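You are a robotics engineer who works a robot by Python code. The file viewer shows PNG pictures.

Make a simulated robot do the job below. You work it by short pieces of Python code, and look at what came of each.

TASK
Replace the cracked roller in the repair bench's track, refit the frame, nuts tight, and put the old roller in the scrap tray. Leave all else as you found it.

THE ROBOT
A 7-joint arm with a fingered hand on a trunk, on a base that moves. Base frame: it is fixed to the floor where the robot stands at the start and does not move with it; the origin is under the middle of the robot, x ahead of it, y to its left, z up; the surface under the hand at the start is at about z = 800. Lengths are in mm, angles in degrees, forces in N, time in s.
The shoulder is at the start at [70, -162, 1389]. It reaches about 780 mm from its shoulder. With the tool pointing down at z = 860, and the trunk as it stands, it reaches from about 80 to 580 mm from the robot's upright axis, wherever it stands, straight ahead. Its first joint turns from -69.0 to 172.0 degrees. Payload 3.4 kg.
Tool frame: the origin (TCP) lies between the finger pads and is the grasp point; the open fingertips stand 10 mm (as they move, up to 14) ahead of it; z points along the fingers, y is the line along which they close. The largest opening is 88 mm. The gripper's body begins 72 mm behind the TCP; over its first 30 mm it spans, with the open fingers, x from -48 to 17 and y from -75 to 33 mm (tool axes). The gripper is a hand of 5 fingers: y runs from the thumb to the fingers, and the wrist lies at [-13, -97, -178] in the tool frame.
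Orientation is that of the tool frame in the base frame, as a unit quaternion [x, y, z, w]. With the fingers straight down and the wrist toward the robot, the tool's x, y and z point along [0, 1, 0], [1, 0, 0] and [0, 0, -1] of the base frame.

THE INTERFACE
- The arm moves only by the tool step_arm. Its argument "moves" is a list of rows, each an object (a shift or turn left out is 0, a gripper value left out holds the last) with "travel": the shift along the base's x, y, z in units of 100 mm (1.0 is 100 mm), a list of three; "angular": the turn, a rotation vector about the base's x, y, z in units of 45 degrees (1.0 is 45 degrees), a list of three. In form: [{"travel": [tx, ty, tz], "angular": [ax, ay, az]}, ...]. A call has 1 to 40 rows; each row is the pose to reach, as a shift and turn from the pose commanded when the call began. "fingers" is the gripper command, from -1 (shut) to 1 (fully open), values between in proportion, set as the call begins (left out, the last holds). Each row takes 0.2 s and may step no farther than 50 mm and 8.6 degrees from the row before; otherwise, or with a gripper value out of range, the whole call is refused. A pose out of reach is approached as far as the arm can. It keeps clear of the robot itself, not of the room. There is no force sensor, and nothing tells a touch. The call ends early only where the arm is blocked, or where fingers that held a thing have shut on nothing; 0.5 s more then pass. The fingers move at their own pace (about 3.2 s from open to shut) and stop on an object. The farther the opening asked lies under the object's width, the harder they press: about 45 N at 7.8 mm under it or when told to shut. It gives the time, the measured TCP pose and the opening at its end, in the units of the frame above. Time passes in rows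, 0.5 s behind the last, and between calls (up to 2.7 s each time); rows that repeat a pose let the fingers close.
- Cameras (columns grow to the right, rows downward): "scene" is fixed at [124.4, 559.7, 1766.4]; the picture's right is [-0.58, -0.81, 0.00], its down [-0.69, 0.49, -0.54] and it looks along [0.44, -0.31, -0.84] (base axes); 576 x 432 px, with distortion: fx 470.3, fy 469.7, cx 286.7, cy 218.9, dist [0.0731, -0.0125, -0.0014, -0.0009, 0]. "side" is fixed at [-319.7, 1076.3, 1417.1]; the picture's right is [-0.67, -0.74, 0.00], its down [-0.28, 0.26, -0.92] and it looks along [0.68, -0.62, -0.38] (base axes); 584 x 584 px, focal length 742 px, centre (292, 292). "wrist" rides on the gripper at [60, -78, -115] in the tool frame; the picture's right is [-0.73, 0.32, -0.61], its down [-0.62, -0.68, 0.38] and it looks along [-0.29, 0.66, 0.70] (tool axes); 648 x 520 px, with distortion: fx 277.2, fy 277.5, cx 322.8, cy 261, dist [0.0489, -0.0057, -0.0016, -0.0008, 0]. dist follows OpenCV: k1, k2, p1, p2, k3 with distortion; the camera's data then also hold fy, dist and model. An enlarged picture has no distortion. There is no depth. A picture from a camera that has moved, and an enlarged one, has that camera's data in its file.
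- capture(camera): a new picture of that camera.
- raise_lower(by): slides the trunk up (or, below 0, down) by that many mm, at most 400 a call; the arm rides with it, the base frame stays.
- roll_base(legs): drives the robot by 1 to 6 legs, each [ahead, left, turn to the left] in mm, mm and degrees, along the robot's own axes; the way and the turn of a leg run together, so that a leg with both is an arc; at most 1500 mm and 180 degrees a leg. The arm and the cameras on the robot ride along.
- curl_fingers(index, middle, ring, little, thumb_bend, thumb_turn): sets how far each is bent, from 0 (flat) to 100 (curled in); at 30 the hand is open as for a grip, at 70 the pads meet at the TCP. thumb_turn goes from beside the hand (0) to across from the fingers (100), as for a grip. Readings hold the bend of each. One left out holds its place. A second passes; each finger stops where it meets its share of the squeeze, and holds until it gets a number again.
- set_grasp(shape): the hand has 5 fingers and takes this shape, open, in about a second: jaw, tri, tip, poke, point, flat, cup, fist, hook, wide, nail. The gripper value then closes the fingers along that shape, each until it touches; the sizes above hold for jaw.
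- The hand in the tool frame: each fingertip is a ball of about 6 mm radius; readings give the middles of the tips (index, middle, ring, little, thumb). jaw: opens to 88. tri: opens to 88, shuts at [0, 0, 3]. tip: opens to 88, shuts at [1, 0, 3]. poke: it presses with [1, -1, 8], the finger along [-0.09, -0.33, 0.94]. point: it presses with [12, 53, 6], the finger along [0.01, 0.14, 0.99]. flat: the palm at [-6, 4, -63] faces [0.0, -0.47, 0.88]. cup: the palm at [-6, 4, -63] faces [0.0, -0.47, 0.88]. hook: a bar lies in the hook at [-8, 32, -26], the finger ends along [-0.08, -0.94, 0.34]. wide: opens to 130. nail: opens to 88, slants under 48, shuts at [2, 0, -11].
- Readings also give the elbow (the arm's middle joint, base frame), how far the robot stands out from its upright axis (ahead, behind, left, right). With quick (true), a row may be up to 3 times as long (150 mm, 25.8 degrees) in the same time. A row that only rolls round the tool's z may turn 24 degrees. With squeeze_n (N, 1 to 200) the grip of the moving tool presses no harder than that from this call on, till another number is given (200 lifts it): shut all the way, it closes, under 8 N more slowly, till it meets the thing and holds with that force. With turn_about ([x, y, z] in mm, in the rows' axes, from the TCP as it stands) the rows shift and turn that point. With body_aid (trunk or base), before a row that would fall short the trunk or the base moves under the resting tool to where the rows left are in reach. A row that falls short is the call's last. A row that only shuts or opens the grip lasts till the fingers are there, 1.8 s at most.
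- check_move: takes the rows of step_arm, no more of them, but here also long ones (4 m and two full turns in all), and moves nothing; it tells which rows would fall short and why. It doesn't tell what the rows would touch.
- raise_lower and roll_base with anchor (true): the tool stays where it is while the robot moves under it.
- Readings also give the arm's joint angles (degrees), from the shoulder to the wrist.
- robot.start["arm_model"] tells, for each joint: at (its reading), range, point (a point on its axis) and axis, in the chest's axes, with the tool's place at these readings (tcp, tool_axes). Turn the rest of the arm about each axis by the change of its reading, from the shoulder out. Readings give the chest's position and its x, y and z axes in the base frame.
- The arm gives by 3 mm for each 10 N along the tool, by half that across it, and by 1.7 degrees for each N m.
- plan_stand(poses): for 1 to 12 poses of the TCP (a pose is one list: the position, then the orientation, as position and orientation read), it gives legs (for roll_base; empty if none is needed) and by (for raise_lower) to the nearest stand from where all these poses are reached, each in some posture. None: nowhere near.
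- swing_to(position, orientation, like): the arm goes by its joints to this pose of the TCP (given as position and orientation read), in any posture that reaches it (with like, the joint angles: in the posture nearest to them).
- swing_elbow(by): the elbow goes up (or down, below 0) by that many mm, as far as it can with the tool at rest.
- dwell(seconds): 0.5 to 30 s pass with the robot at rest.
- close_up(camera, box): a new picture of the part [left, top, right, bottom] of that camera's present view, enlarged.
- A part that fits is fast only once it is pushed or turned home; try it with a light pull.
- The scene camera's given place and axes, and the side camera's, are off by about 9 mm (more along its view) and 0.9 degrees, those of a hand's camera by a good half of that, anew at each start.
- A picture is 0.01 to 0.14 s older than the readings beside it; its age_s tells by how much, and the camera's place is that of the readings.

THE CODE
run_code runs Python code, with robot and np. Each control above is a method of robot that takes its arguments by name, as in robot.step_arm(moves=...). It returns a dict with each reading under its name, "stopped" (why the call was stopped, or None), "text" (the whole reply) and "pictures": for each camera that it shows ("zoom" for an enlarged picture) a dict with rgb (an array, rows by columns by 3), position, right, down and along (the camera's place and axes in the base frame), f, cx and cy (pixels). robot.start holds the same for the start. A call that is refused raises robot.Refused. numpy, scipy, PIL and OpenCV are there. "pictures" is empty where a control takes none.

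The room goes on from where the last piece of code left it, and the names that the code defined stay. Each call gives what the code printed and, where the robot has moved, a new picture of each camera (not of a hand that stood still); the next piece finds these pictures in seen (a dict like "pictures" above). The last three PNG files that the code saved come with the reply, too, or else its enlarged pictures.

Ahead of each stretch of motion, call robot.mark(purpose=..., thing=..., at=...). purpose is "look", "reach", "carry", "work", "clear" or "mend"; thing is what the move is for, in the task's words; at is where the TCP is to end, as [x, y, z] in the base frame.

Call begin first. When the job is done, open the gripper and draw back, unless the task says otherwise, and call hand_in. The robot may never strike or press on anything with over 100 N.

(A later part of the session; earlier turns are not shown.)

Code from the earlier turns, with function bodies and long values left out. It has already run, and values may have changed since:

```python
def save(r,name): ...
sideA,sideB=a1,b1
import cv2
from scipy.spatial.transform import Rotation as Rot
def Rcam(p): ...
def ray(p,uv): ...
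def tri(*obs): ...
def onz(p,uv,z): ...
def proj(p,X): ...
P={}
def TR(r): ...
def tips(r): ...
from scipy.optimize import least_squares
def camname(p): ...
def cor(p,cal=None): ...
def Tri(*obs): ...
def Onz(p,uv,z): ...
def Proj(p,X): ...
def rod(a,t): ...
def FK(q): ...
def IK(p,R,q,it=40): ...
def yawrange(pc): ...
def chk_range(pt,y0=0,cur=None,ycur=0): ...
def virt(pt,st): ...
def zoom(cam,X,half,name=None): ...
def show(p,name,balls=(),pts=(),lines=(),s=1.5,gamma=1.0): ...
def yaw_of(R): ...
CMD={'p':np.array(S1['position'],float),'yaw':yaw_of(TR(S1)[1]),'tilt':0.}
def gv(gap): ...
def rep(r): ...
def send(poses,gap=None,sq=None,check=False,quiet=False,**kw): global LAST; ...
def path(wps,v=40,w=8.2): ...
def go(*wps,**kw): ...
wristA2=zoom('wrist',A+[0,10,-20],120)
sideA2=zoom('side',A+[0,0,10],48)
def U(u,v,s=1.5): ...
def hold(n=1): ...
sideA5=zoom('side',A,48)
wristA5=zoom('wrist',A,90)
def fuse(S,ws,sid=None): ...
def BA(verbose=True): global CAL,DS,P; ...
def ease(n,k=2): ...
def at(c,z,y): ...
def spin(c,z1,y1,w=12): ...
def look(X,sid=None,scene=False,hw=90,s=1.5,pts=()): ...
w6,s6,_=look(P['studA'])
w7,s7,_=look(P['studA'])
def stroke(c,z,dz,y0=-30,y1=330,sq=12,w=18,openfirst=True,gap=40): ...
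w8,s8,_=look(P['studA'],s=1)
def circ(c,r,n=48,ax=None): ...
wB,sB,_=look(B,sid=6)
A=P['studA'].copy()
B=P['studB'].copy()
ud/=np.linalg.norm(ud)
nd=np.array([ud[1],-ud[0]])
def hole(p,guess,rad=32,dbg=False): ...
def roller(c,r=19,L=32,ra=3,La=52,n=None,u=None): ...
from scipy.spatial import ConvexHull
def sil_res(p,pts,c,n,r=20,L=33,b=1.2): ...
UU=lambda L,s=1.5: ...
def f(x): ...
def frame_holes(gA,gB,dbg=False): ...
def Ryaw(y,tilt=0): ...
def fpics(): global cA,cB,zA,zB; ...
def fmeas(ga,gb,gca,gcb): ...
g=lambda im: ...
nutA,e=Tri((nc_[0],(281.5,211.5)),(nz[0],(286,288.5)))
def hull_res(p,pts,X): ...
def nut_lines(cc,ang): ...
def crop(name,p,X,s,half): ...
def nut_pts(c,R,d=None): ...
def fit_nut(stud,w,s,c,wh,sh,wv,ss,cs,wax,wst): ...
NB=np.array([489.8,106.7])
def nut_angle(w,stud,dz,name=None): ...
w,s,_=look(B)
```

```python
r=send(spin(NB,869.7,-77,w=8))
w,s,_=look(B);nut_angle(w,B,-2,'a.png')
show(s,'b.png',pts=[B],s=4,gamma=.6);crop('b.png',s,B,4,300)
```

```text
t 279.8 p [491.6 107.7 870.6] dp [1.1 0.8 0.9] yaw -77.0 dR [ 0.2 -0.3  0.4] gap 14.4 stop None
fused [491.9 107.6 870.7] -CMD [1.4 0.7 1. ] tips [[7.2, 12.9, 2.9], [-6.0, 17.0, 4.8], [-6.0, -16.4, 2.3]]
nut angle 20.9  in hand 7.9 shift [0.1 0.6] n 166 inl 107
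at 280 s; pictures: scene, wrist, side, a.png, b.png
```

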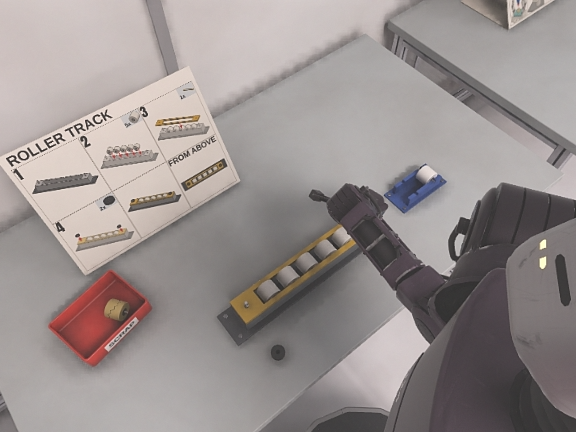

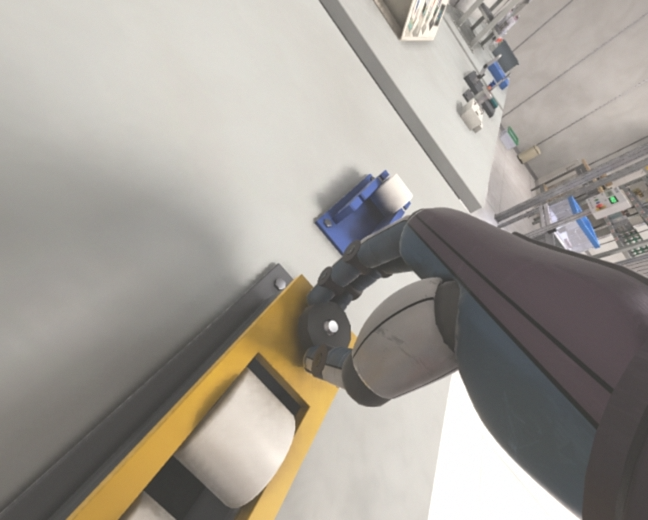

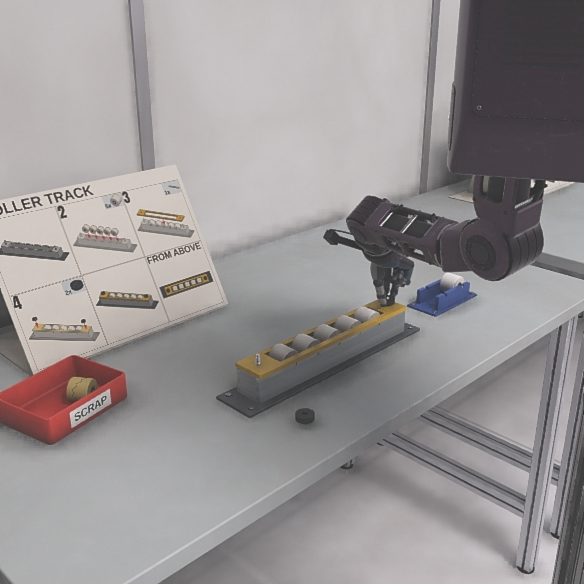

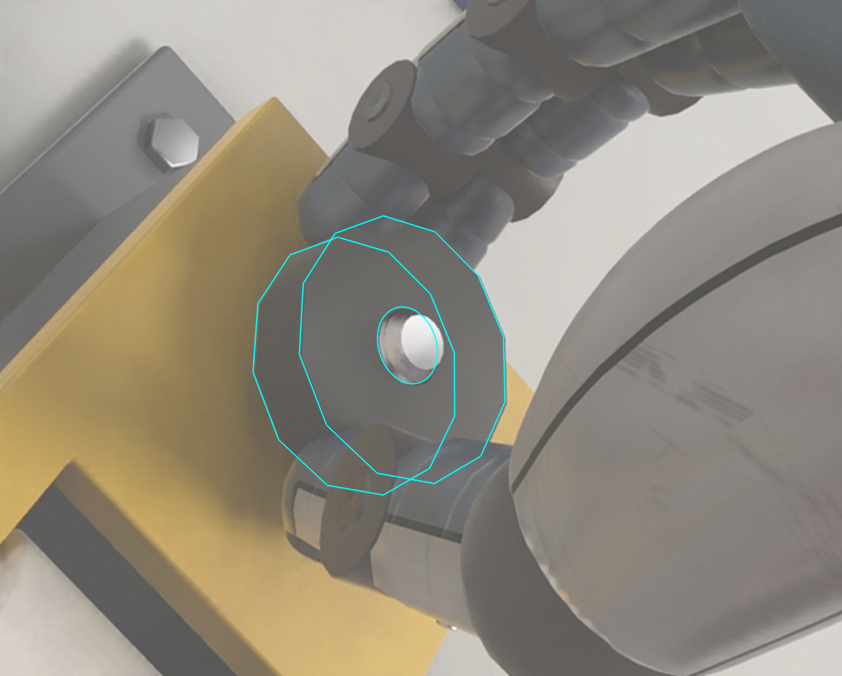

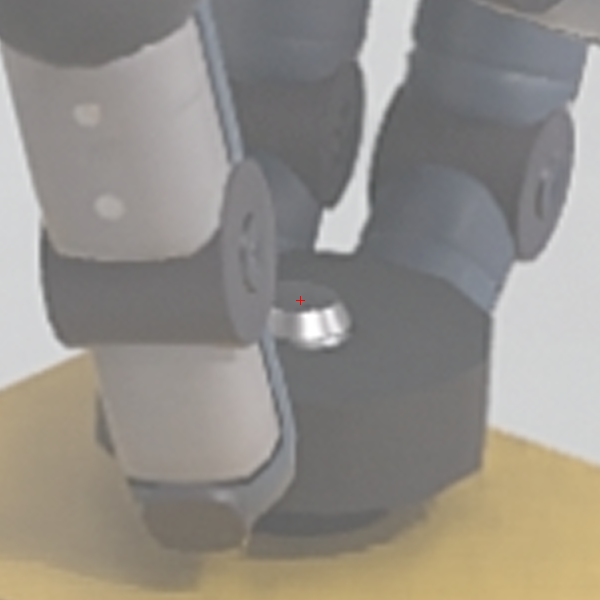

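```python
r=send(spin(NB,869.7,-93,w=8))
w,s,_=look(B);nut_angle(w,B,-2,'a.png')
show(s,'b.png',pts=[B],s=4,gamma=.6);crop('b.png',s,B,4,300)
```

```text
t 280.9 p [491.9 105.1 870.8] dp [ 1.4 -1.6  1.1] yaw -93.0 dR [-0.3 -0.1  0.1] gap 15.1 stop None
fused [491.8 104.6 870.6] -CMD [ 1.3 -2.1  0.9] tips [[7.2, 12.9, 2.9], [-7.9, 16.6, 3.9], [-1.5, -16.4, 2.8]]
nut angle 29.3  in hand 2.3 shift [ 0.6 -0.5] n 196 inl 119
at 281 s; pictures: scene, wrist, side, a.png, b.png
```

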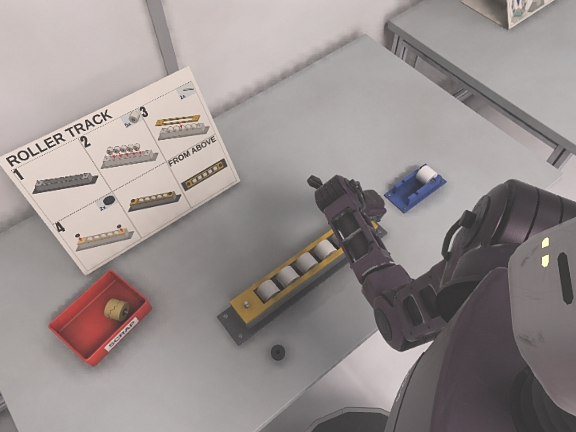

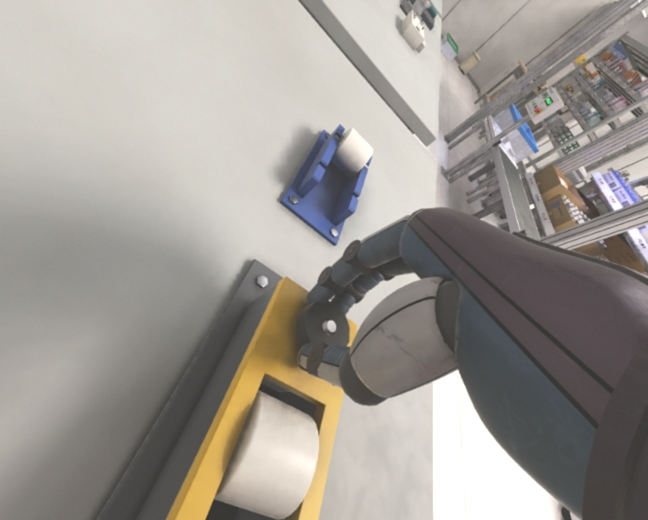

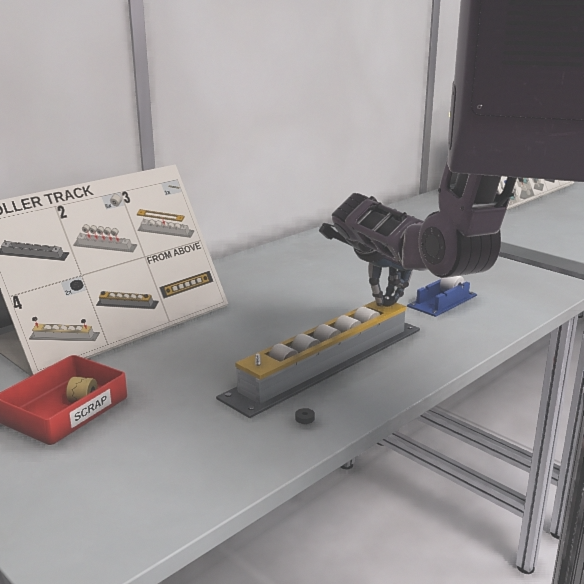

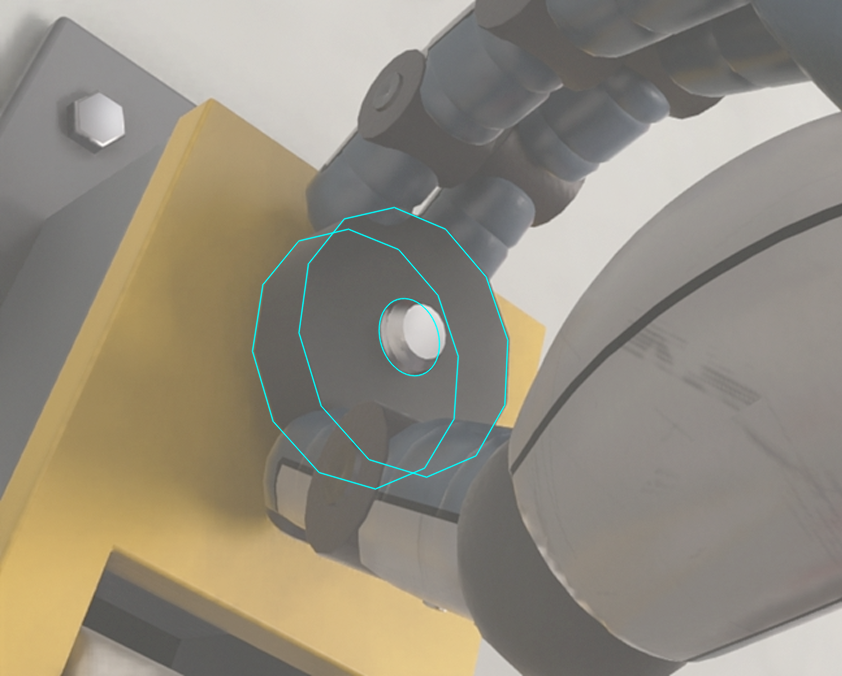

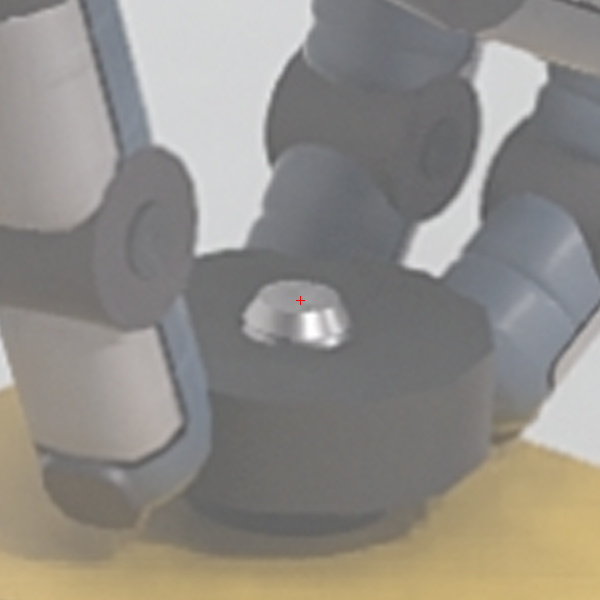

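```python
r=send(spin(NB,869.7,-117,w=8))
w,s,_=look(B);nut_angle(w,B,-2.3,'a.png')
show(s,'b.png',pts=[B],s=4,gamma=.6);crop('b.png',s,B,4,300)
```

```text
t 282.3 p [491.2 103.2 869.9] dp [ 0.8 -3.2  0.2] yaw -117.0 dR [-0.2 -0.2  0.5] gap 14.1 stop None
fused [491.1 103.5 870.5] -CMD [ 0.7 -2.9  0.8] tips [[7.6, 13.3, 3.5], [-6.5, 17.5, 4.3], [-3.3, -17.5, 1.7]]
nut angle 11.8  in hand 8.8 shift [ 0.4 -0.5] n 191 inl 142
at 282 s; pictures: scene, wrist, side, a.png, b.png
```

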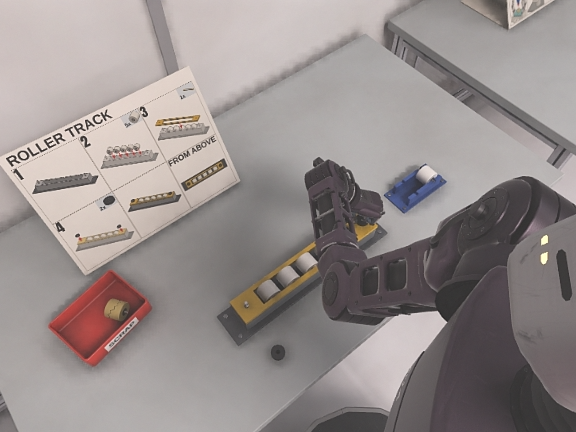

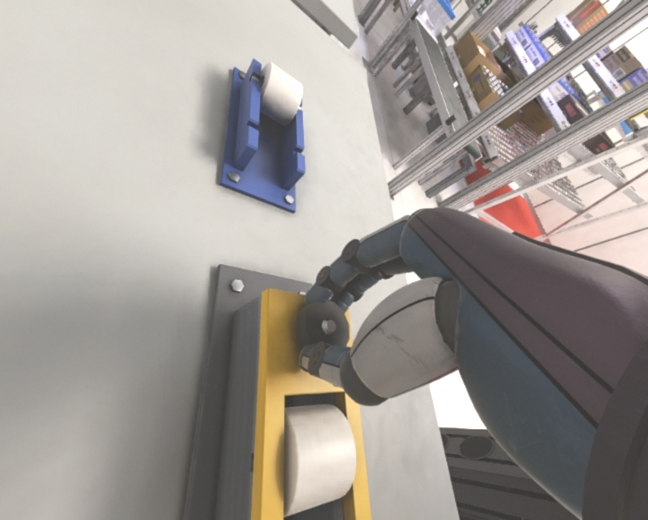

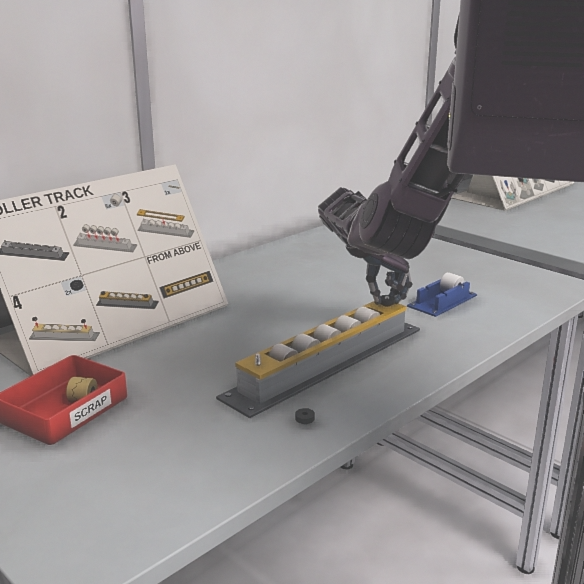

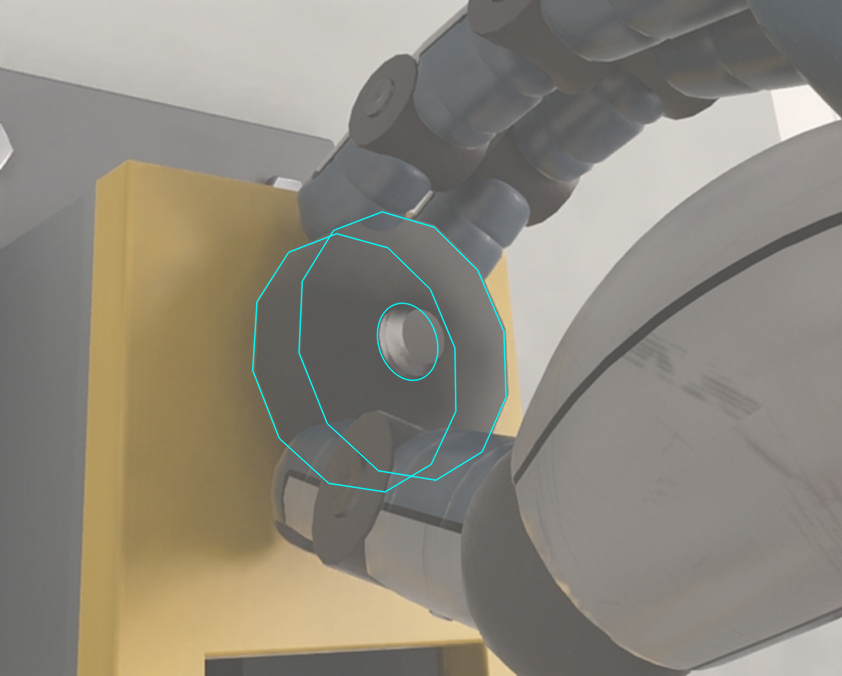

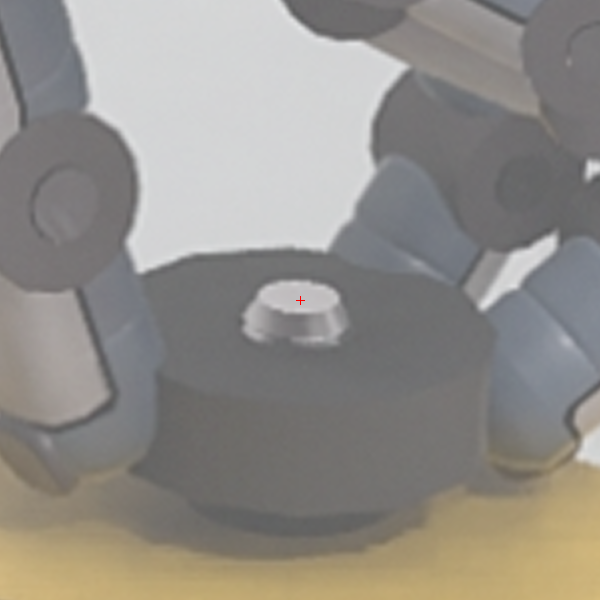

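```python
send(hold(1),gap=42)
from scipy.ndimage import map_coordinates
def edge_fit(p,stud,a0,dz0=-2.2,name=None):
    im=cv2.GaussianBlur(np.asarray(p['rgb']).astype(float)[:,:,:2].mean(2),(0,0),0.6)
    x=np.array([0,dz0,a0]);rt=np.array(cor(p)['right']);rt[2]=0
    def model(x):
        T,Bo,_=nut_pts(stud+rt*x[0]+[0,0,x[1]],Rot.from_euler('z',x[2],degrees=True).as_matrix());return np.vstack([T,Bo])
    for it in range(3):
        V=Proj(p,model(x));h=ConvexHull(V);vs=V[h.vertices];pts=[]
        for a,b in zip(vs,np.roll(vs,-1,0)):
            L=np.linalg.norm(b-a);n=np.array([b[1]-a[1],a[0]-b[0]])/L
            for t in np.arange(1,L,1.0):
                q=a+(b-a)*t/L;ss=np.linspace(-3,3,25);pr=map_coordinates(im,[q[1]+ss*n[1],q[0]+ss*n[0]],order=1)
                g=np.gradient(pr)
                if pr[-1]-pr[0]>25:
                    g=np.clip(g-0.4*g.max(),0,None);pts.append(q+n*(g@ss)/g.sum())
        pts=np.array(pts);o=least_squares(lambda x:hull_res(p,pts,model(x[:3]))-x[3],np.r_[x,0],loss='cauchy',f_scale=.1,x_scale=[1,1,5,1]);x=o.x[:3]
    print('dx %.2f dz %.2f ang %.1f grow %.2f n %d inl %d'%(x[0],x[1],x[2]%30,o.x[3],len(pts),(np.abs(o.fun)<.15).sum()))
    return x
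print('orig B');edge_fit(sideB,B,2);edge_fit(sB,B,2)
print('orig A');a0=nut_angle(wristA2,A,-2);edge_fit(sideA,A,a0);edge_fit(sideA2,A,a0)
print('now');w,s,_=look(B);a=nut_angle(w,B,-2.3,'a.png');edge_fit(s,B,a);edge_fit(zoom('side',B,48),B,a)
show(s,'b.png',pts=[B],s=4,gamma=.6);crop('b.png',s,B,4,300)
```

```text
t 283.8 p [489.3 106.6 870.8] dp [-1.1  0.2  1.1] yaw -117.0 dR [-0.  -0.1  0.1] gap 42.4 stop None
orig B
dx -0.09 dz -1.81 ang 1.7 grow -0.02 n 203 inl 203
dx -0.08 dz -1.81 ang 1.7 grow -0.02 n 181 inl 163
orig A
nut angle 2.7  in hand 29.7 shift [0.1 0.7] n 147 inl 115
dx -0.08 dz -1.94 ang 2.6 grow 0.01 n 241 inl 241
dx -0.07 dz -1.94 ang 2.7 grow -0.00 n 201 inl 198
now
fused [488.6 105.5 870.7] -CMD [-1.9 -0.9  1. ] tips [[7.3, 27.2, 2.8], [-8.0, 27.0, 3.7], [0.1, -28.7, 1.8]]
nut angle 11.2  in hand 8.2 shift [ 0.7 -0.7] n 313 inl 214
dx -0.10 dz -1.85 ang 11.7 grow -0.03 n 201 inl 201
dx -0.10 dz -1.85 ang 11.6 grow -0.03 n 200 inl 200
at 284 s; pictures: scene, wrist, side, a.png, b.png
```

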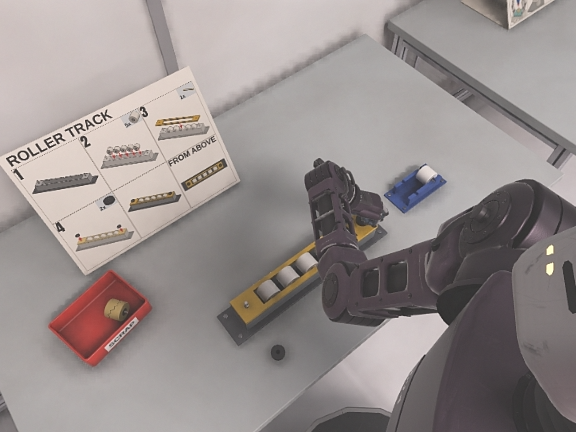

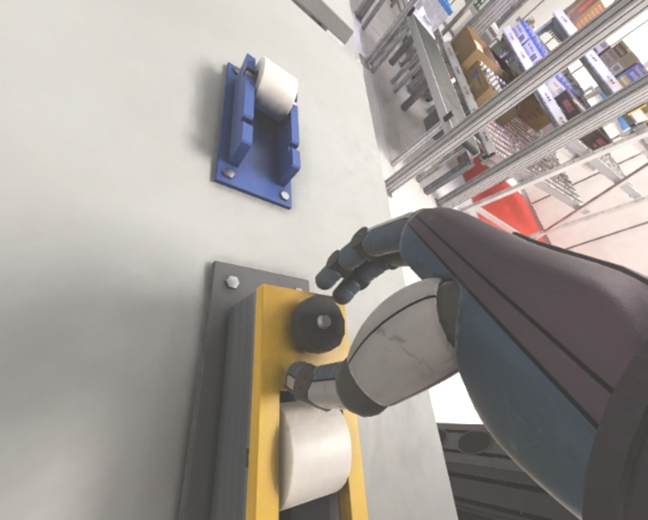

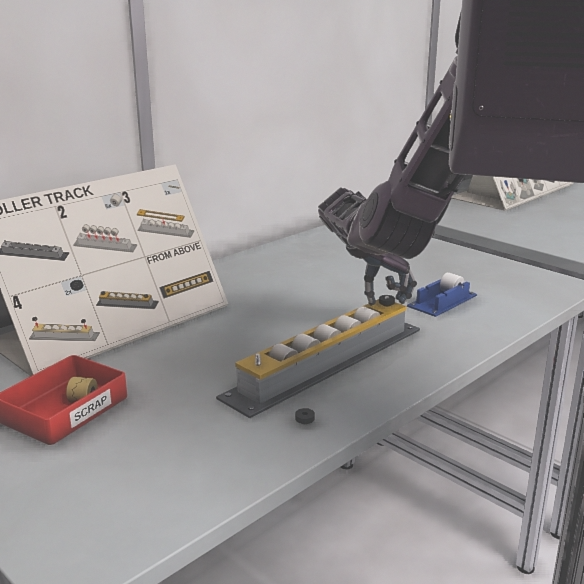

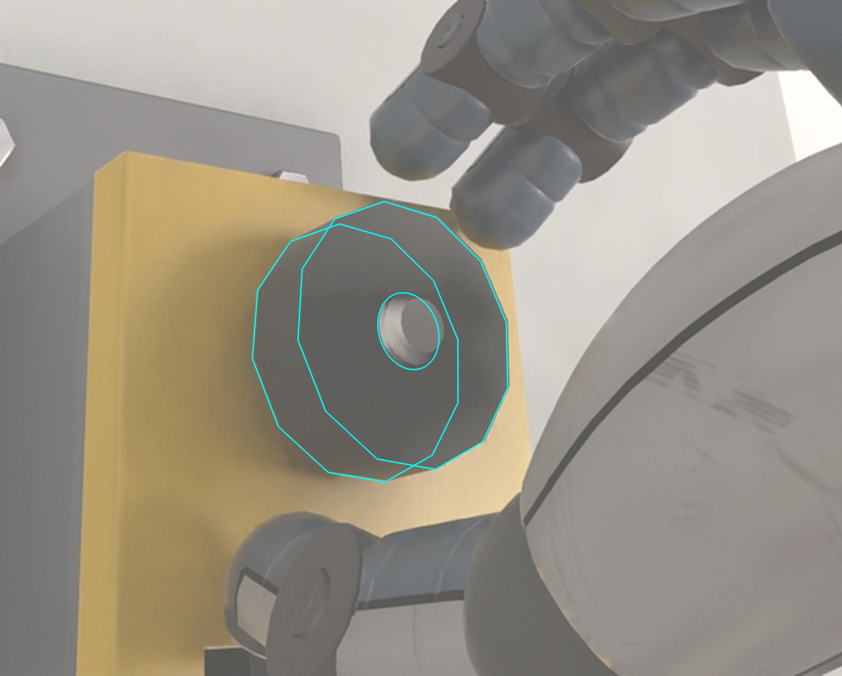

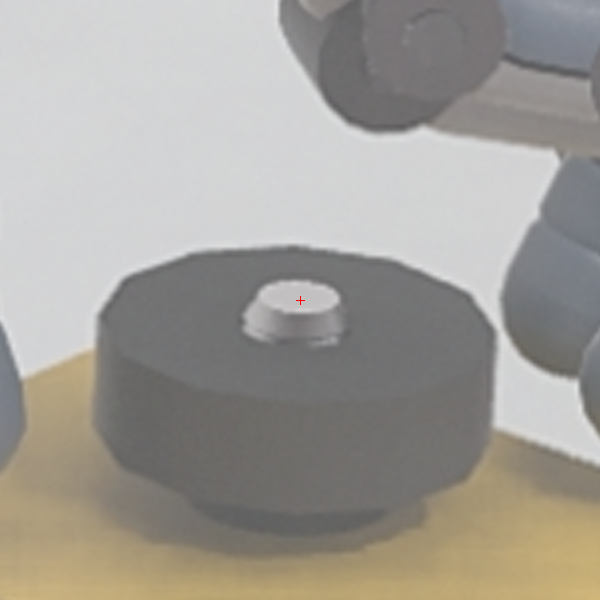

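```python
GX=np.array([0.2,0,0]);NB=np.array([489.4,106.6])
send(spin(NB,870.0,57,w=22),quiet=True)
r=send(hold(3),gap=0,sq=32);w,s,_=look(B);nut_angle(w,B,-2)
r=send(spin(NB,870.0,30,w=8))
w,s,_=look(B);a=nut_angle(w,B,-2,'a.png');edge_fit(s,B,a)
show(s,'b.png',pts=[B],s=4,gamma=.6);crop('b.png',s,B,4,300)
```

```text
t 288.8 p [489.6 104.9 869.3] dp [ 0.  -1.6 -0.7] yaw 57.0 dR [-0.1 -0.1  0. ] gap 17.3 stop None
fused [489.1 105.1 869.5] -CMD [-0.5 -1.4 -0.5] tips [[11.3, 14.7, 3.6], [-8.3, 15.1, 2.8], [0.4, -17.1, 1.7]]
nut angle 12.8  in hand 15.8 shift [-0.7 -0.3] n 258 inl 189
t 290.5 p [486.7 107.  867.9] dp [-2.8  0.6 -2.1] yaw 30.0 dR [0.4 0.  0.6] gap 16.2 stop None
fused [486.8 106.3 868.8] -CMD [-2.7 -0.1 -1.2] tips [[6.9, 13.3, 3.2], [-6.8, 16.1, 2.7], [-7.7, -15.6, 1.2]]
nut angle 10.4  in hand 10.4 shift [-1.2 -0.6] n 288 inl 192
dx -0.17 dz -2.02 ang 10.4 grow -0.00 n 99 inl 97
at 291 s; pictures: scene, wrist, side, a.png, b.png
```

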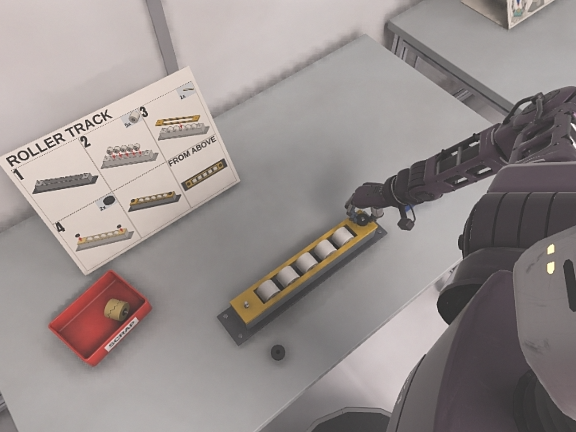

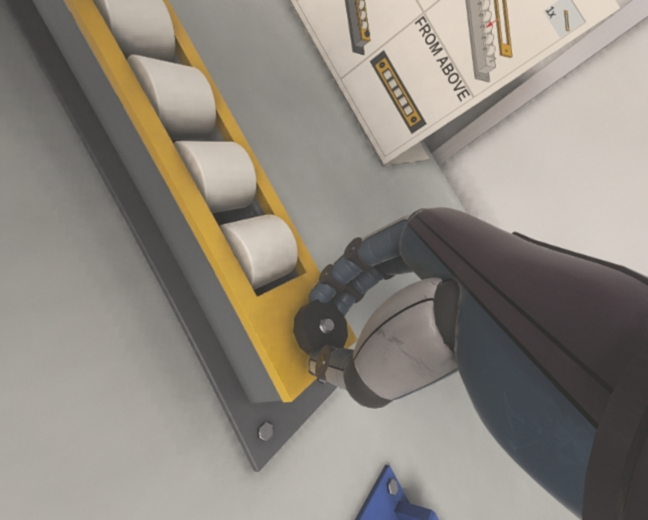

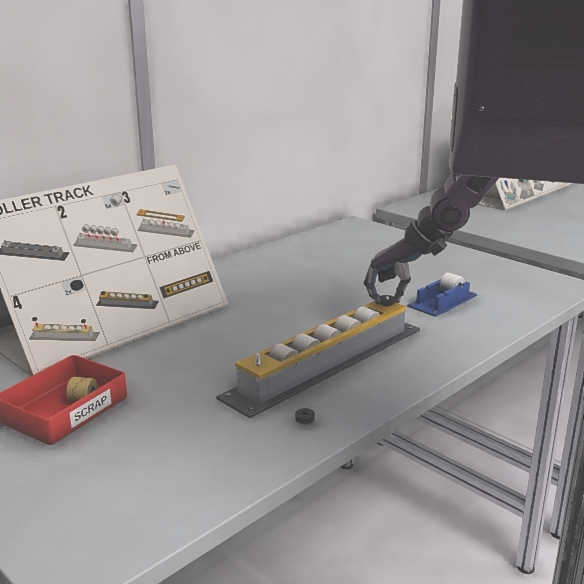

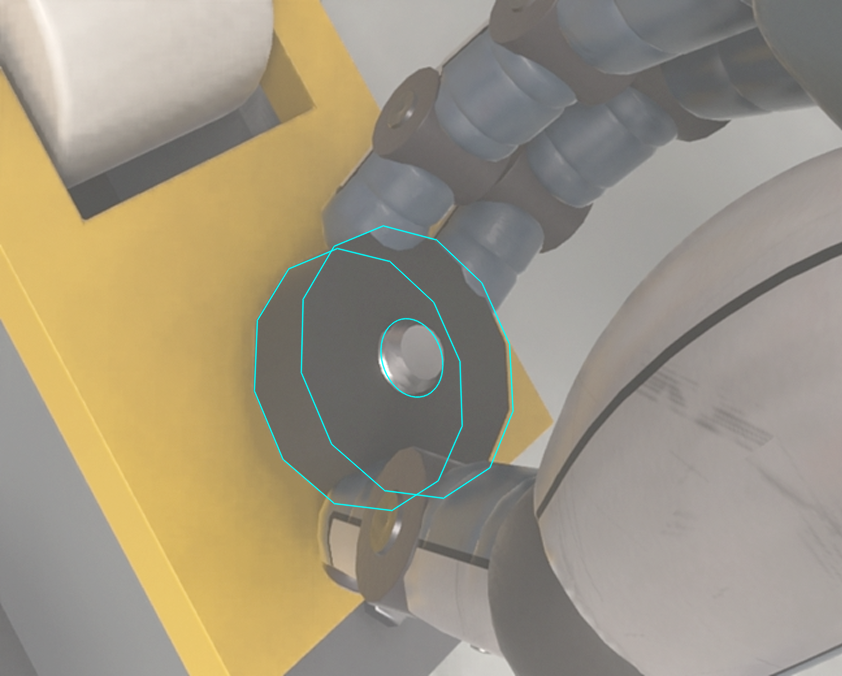

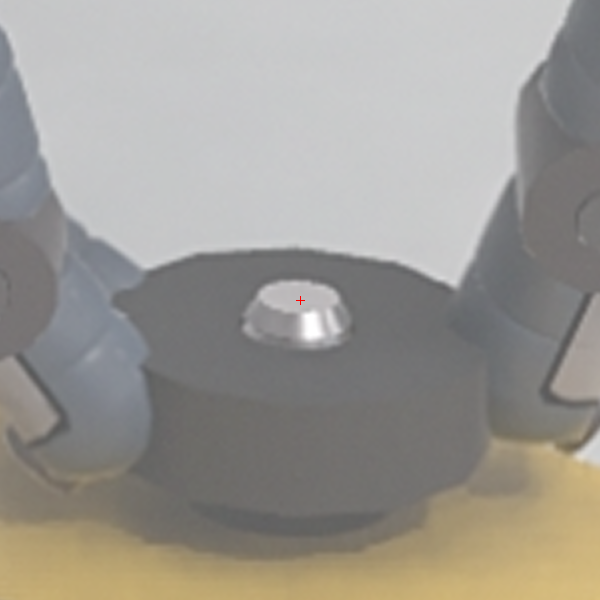

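```python
r=send(spin(NB,870.0,15,w=8))
w,s,_=look(B);a=nut_angle(w,B,-2,'a.png');edge_fit(s,B,a)
show(s,'b.png',pts=[B],s=4,gamma=.6);crop('b.png',s,B,4,300)
```

```text
t 291.9 p [486.7 103.5 870.5] dp [-2.8 -2.9  0.5] yaw 15.0 dR [0.  0.3 0.7] gap 15.7 stop None
fused [487.1 103.8 870.1] -CMD [-2.4 -2.6  0.1] tips [[11.2, 13.6, 3.4], [-6.8, 16.1, 2.7], [-5.8, -15.6, 1.2]]
nut angle 0.6  in hand 15.6 shift [-1.  -0.5] n 250 inl 190
dx -0.17 dz -2.03 ang 0.2 grow -0.00 n 72 inl 70
at 292 s; pictures: scene, wrist, side, a.png, b.png
```

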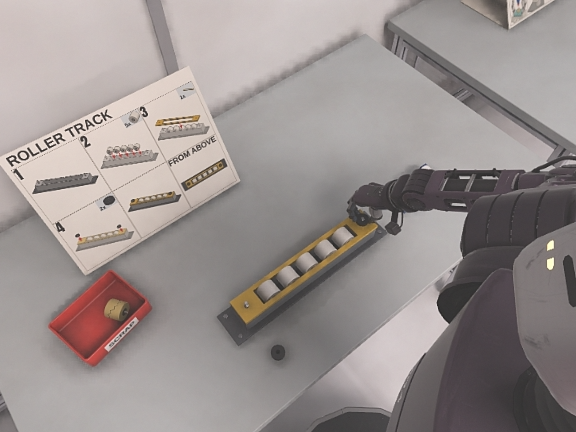

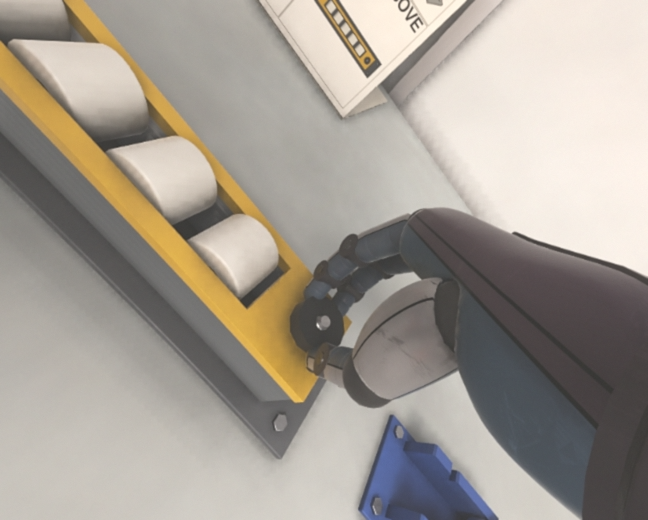

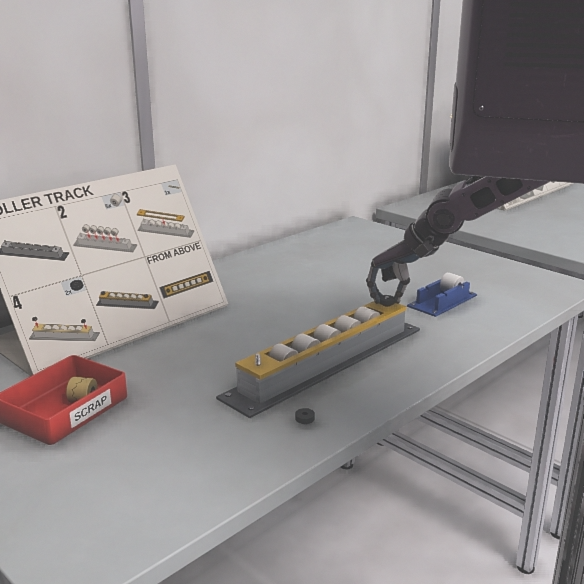

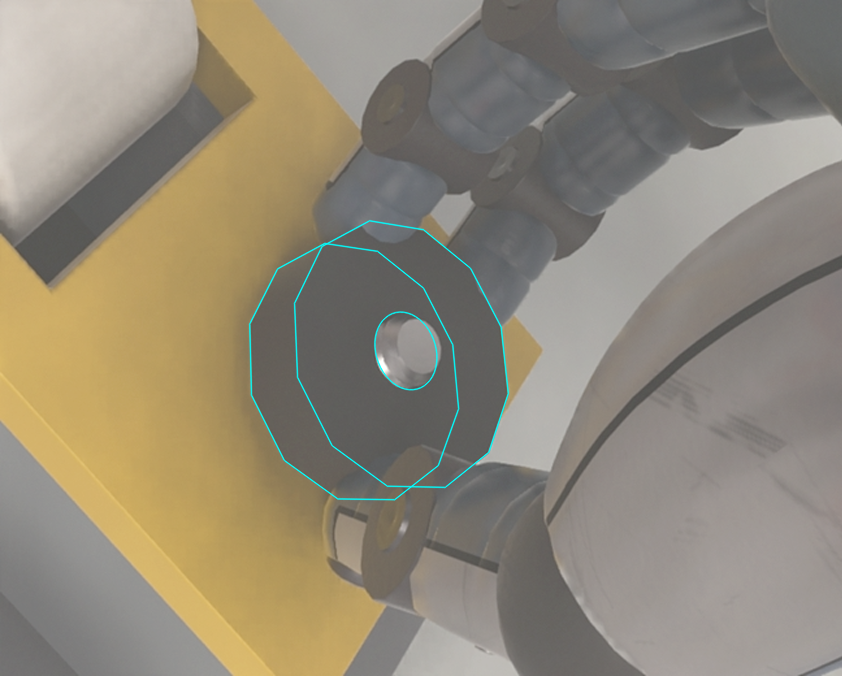

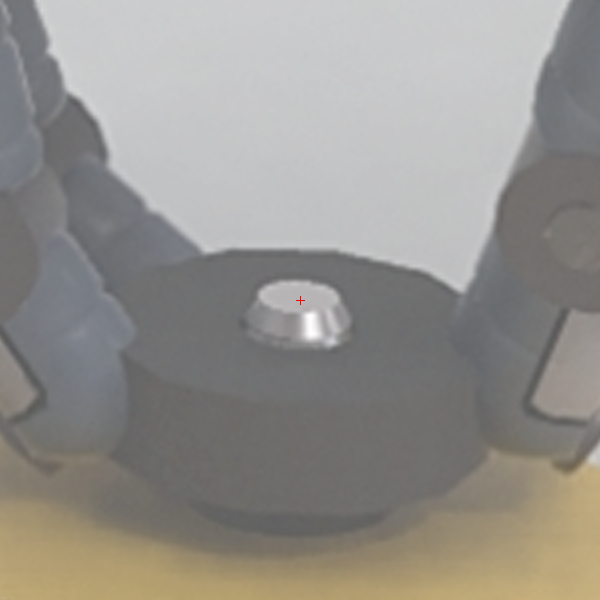

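```python
robot.mark(purpose='clear',thing='right nut',at=[*NB,895])
send(hold(1),gap=43)
w,s,_=look(B);a=nut_angle(w,B,-2,'a.png');edge_fit(s,B,a);edge_fit(zoom('side',B,48),B,a)
show(s,'b.png',pts=[B],s=1.5,gamma=.7)
```

```text
t 293.4 p [486.2 105.7 871.1] dp [-3.3 -0.7  1.1] yaw 15.0 dR [-0.   0.2  0.1] gap 43.3 stop None
fused [486.3 105.1 871.3] -CMD [-3.2 -1.3  1.3] tips [[7.3, 27.9, 2.4], [-7.2, 28.4, 2.5], [0.4, -28.3, 1.9]]
nut angle 1.5  in hand 16.5 shift [-0.  -0.5] n 279 inl 241
dx -0.08 dz -1.85 ang 0.6 grow -0.03 n 183 inl 175
dx -0.08 dz -1.85 ang 0.6 grow -0.03 n 183 inl 176
at 293 s; pictures: scene, wrist, side, a.png, b.png
```

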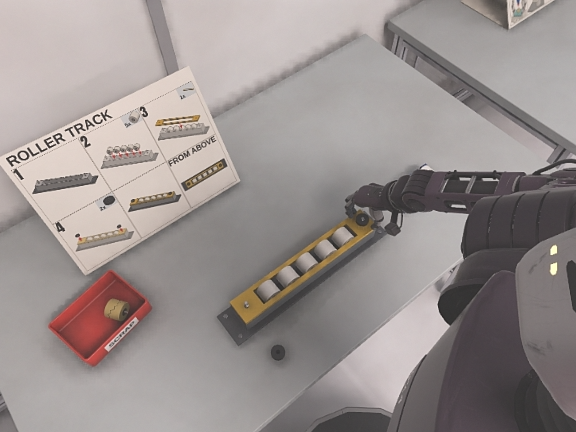

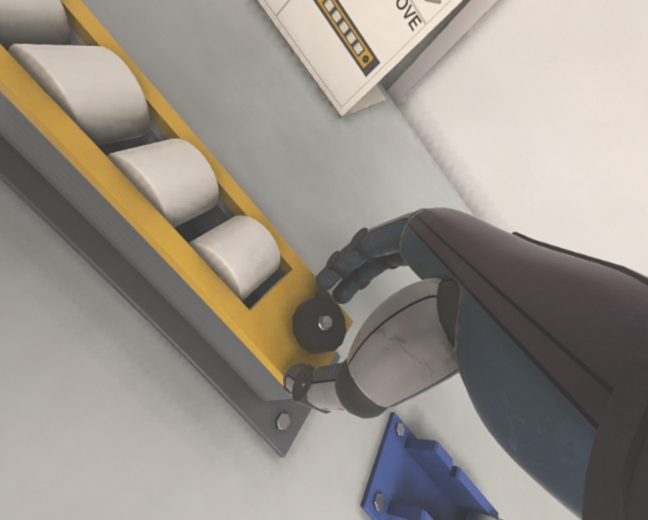

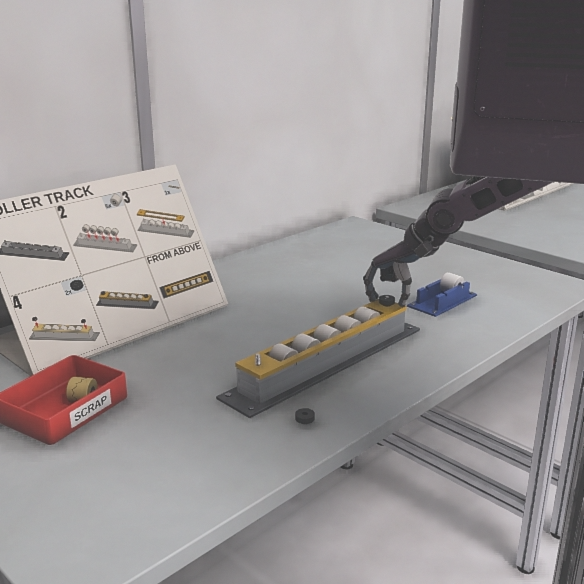

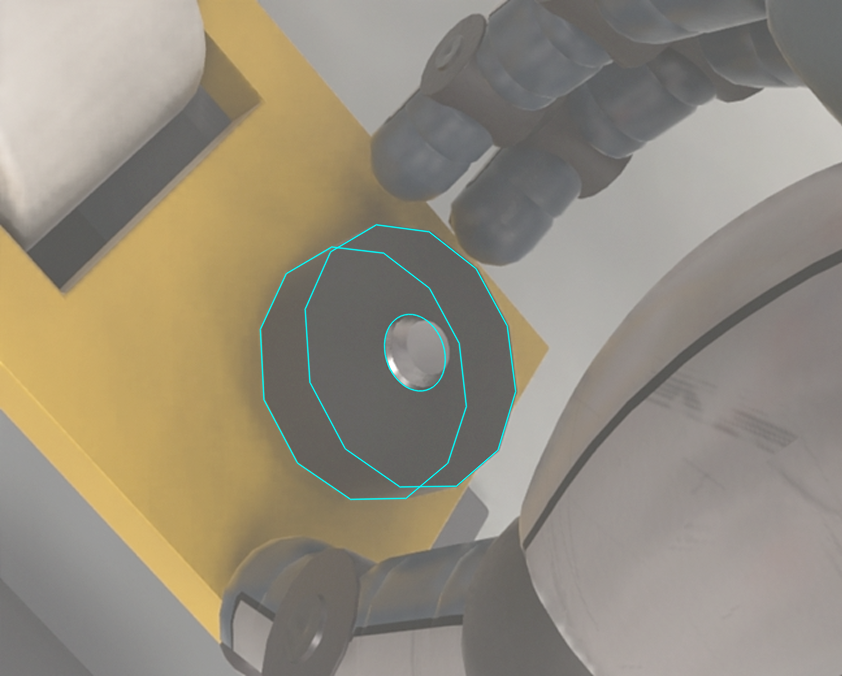

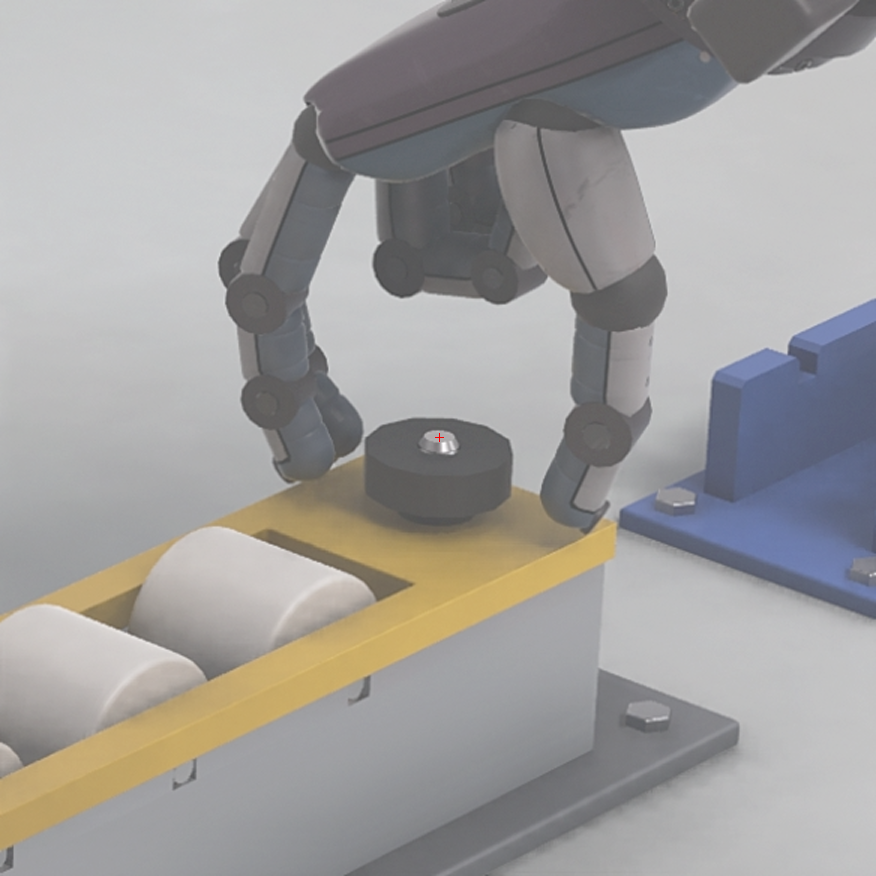

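```python
for nm,wp,sp,dz,hand in (('S5',wristA5,sideA5,-1.3,180),('S6',w6,s6,-0.5,420),('S7',w7,s7,0.8,780),('S8',w8,s8,2.0,1140)):
    a=nut_angle(wp,A,dz);x=edge_fit(sp,A,a,dz);print(nm,'hand',hand,'free angle from height',round((x[1]+1.94)/1.25*360),'nut turned mod 30',round((a-2.7)%30,1))
```

```text
nut angle 14.8  in hand 29.8 shift [ 0.8 -0.1] n 267 inl 254
dx 0.09 dz -1.13 ang 12.6 grow 0.02 n 76 inl 67
S5 hand 180 free angle from height 234 nut turned mod 30 12.1
nut angle 17.9  in hand 2.9 shift [ 1.  -0.6] n 214 inl 194
dx -0.06 dz -0.30 ang 17.1 grow 0.01 n 119 inl 119
S6 hand 420 free angle from height 473 nut turned mod 30 15.2
nut angle 18.6  in hand 3.6 shift [0.7 0.3] n 207 inl 165
dx -0.05 dz 0.98 ang 19.0 grow -0.01 n 113 inl 95
S7 hand 780 free angle from height 842 nut turned mod 30 15.9
nut angle 20.3  in hand 5.3 shift [0.8 0.7] n 200 inl 172
dx -0.06 dz 2.24 ang 20.6 grow -0.00 n 129 inl 111
S8 hand 1140 free angle from height 1205 nut turned mod 30 17.6
at 293 s; pictures: none, as the robot has not moved
```

```python
GX=np.array([-0.5,0,0]);OFF=np.array([-1.9,-1.3,0.6]);An=nutA[:2]-OFF[:2]
go((at(NB,893,20),20,12),quiet=True)
robot.mark(purpose='reach',thing='left nut',at=[*An,812])
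ps=path([([*(NB+25*ud-12*nd),905],34),([*(An-25*ud+4*nd),885],115),(at(An,845,135),135,20),(at(An,822,135),135,12),(at(An,811.9,135),135,5)]);c=send(ps,check=True);print(len(ps),c);assert c.startswith('every')
r=send(ps);print(r['joint angles'])
w,s,_=look(nutA,s=1.2)
```

```text
20 every row is in reach
fingertips at the last pose, as now bent (base frame): [[346.0, 435.0, 809.0], [355.0, 446.0, 809.0], [389.0, 432.0, 859.0], [397.0, 438.0, 864.0], [391.0, 401.0, 810.0]]
t 299.3 p [371.2 421.3 811.5] dp [-1.4 -0.4 -0.4] yaw 135.0 dR [0.1 0.  0. ] gap 43.3 stop None
[60.0, 30.7, -139.0, 72.3, -4.4, 21.8, 40.0]
fused [371.2 421.3 812. ] -CMD [-1.4 -0.4  0.1] tips [[7.3, 27.9, 2.4], [-7.2, 28.4, 2.5], [0.4, -28.3, 1.9]]
at 299 s; pictures: scene, wrist, side, a.png, b.png
```

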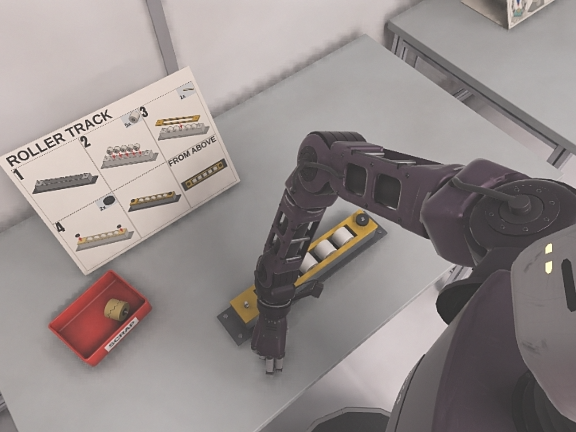

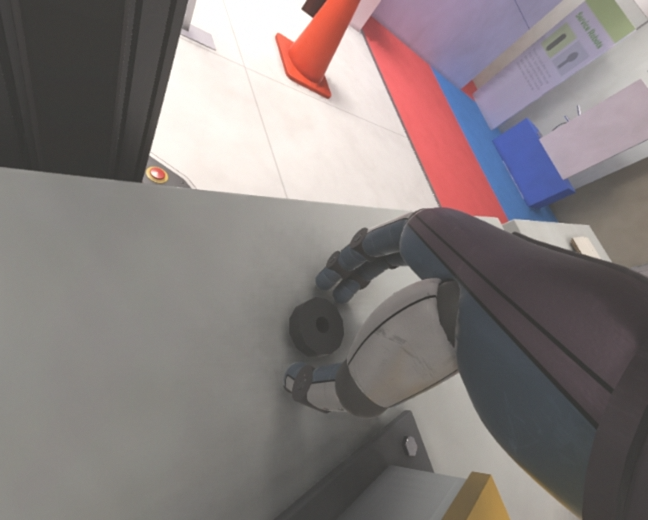

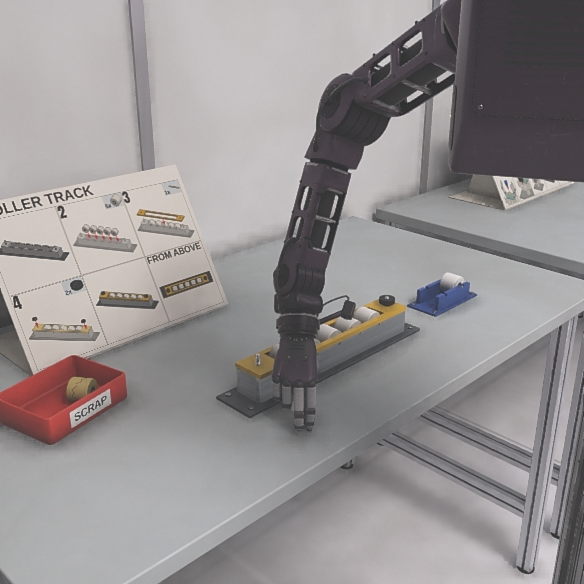

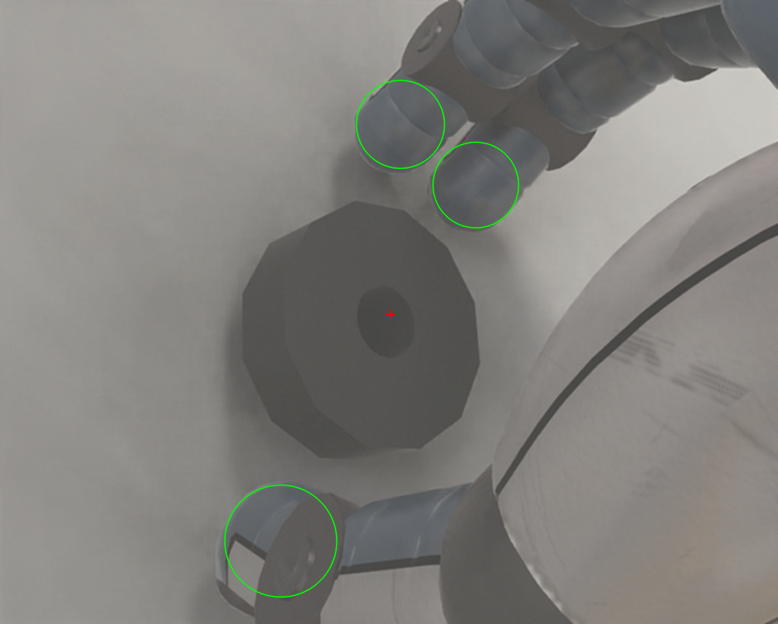

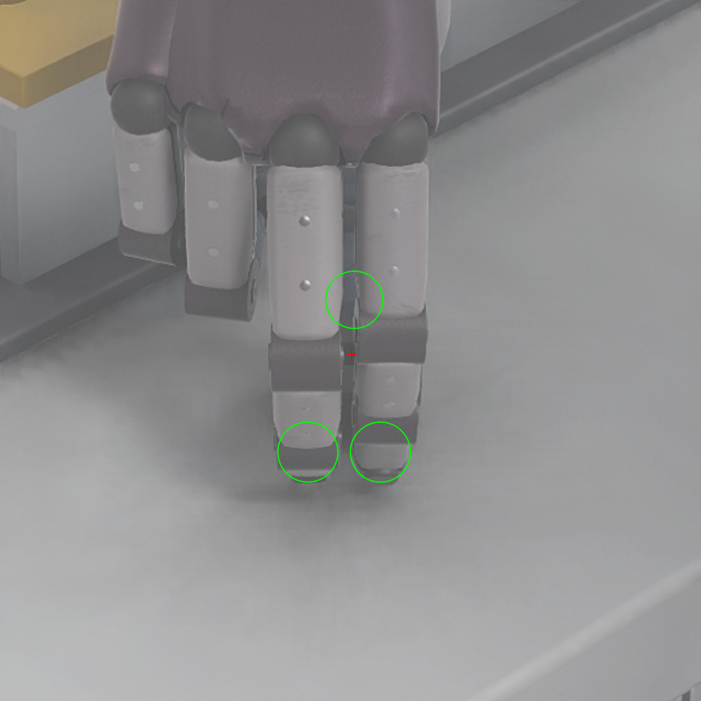

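```python
r=send(hold(1),gap=0,sq=12);print(r['fingertips'])
OFF=np.array([-1.5,-0.7,0.2]);NA=A[:2]-OFF[:2]
robot.mark(purpose='carry',thing='left nut onto its stud',at=[*NA,875])
ps=path([(at(An,828,135),135,8),(at(An,885,170),170),([*(An+25*nd),905],190),([*(NA-10*nd),905],238),(at(NA,899,250),250),(at(NA,890,250),250,4.5)]);c=send(ps,check=True);print(len(ps),c);assert c.startswith('every')
r=send(ps);print(r['joint angles'])
w,s,c=look(A,s=1.5,scene=True)
show(w,'a.png',pts=[P['boltA_far'],P['boltA_near']],s=1.5,gamma=.7)
show(s,'b.png',s=4,gamma=.6);print(crop('b.png',s,A+[0,0,10],4,400))
show(c,'c.png',s=4,gamma=.6);print(crop('c.png',c,A+[0,0,10],4,300))
```

```text
t 301.1 p [371.  421.5 811.3] dp [-1.6 -0.2 -0.6] yaw 135.0 dR [0.1 0.  0. ] gap 22.3 stop None
[[8.1, 15.0, 2.6], [-8.5, 14.2, 2.4], [-21.2, -6.0, -50.7], [-30.4, -7.1, -56.1], [0.3, -19.3, 2.0]]
21 every row is in reach
fingertips at the last pose, as now bent (base frame): [[476.0, 408.0, 887.0], [462.0, 414.0, 887.0], [456.0, 437.0, 940.0], [448.0, 441.0, 946.0], [481.0, 442.0, 888.0]]
t 305.7 p [474.6 424.6 890.4] dp [-1.7 -0.6  0.4] yaw 250.0 dR [0.2 0.1 0.1] gap 20.3 stop None
[71.0, 15.3, -133.6, 62.2, -77.7, 75.2, 7.5]
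fused [474.2 424.2 889.8] -CMD [-2.2 -1.  -0.2] tips [[8.1, 15.0, 2.6], [-6.8, 14.9, 3.6], [0.3, -19.3, 2.0]]
(761, 621)
(838, 537)
at 306 s; pictures: scene, wrist, side, a.png, b.png, c.png
```

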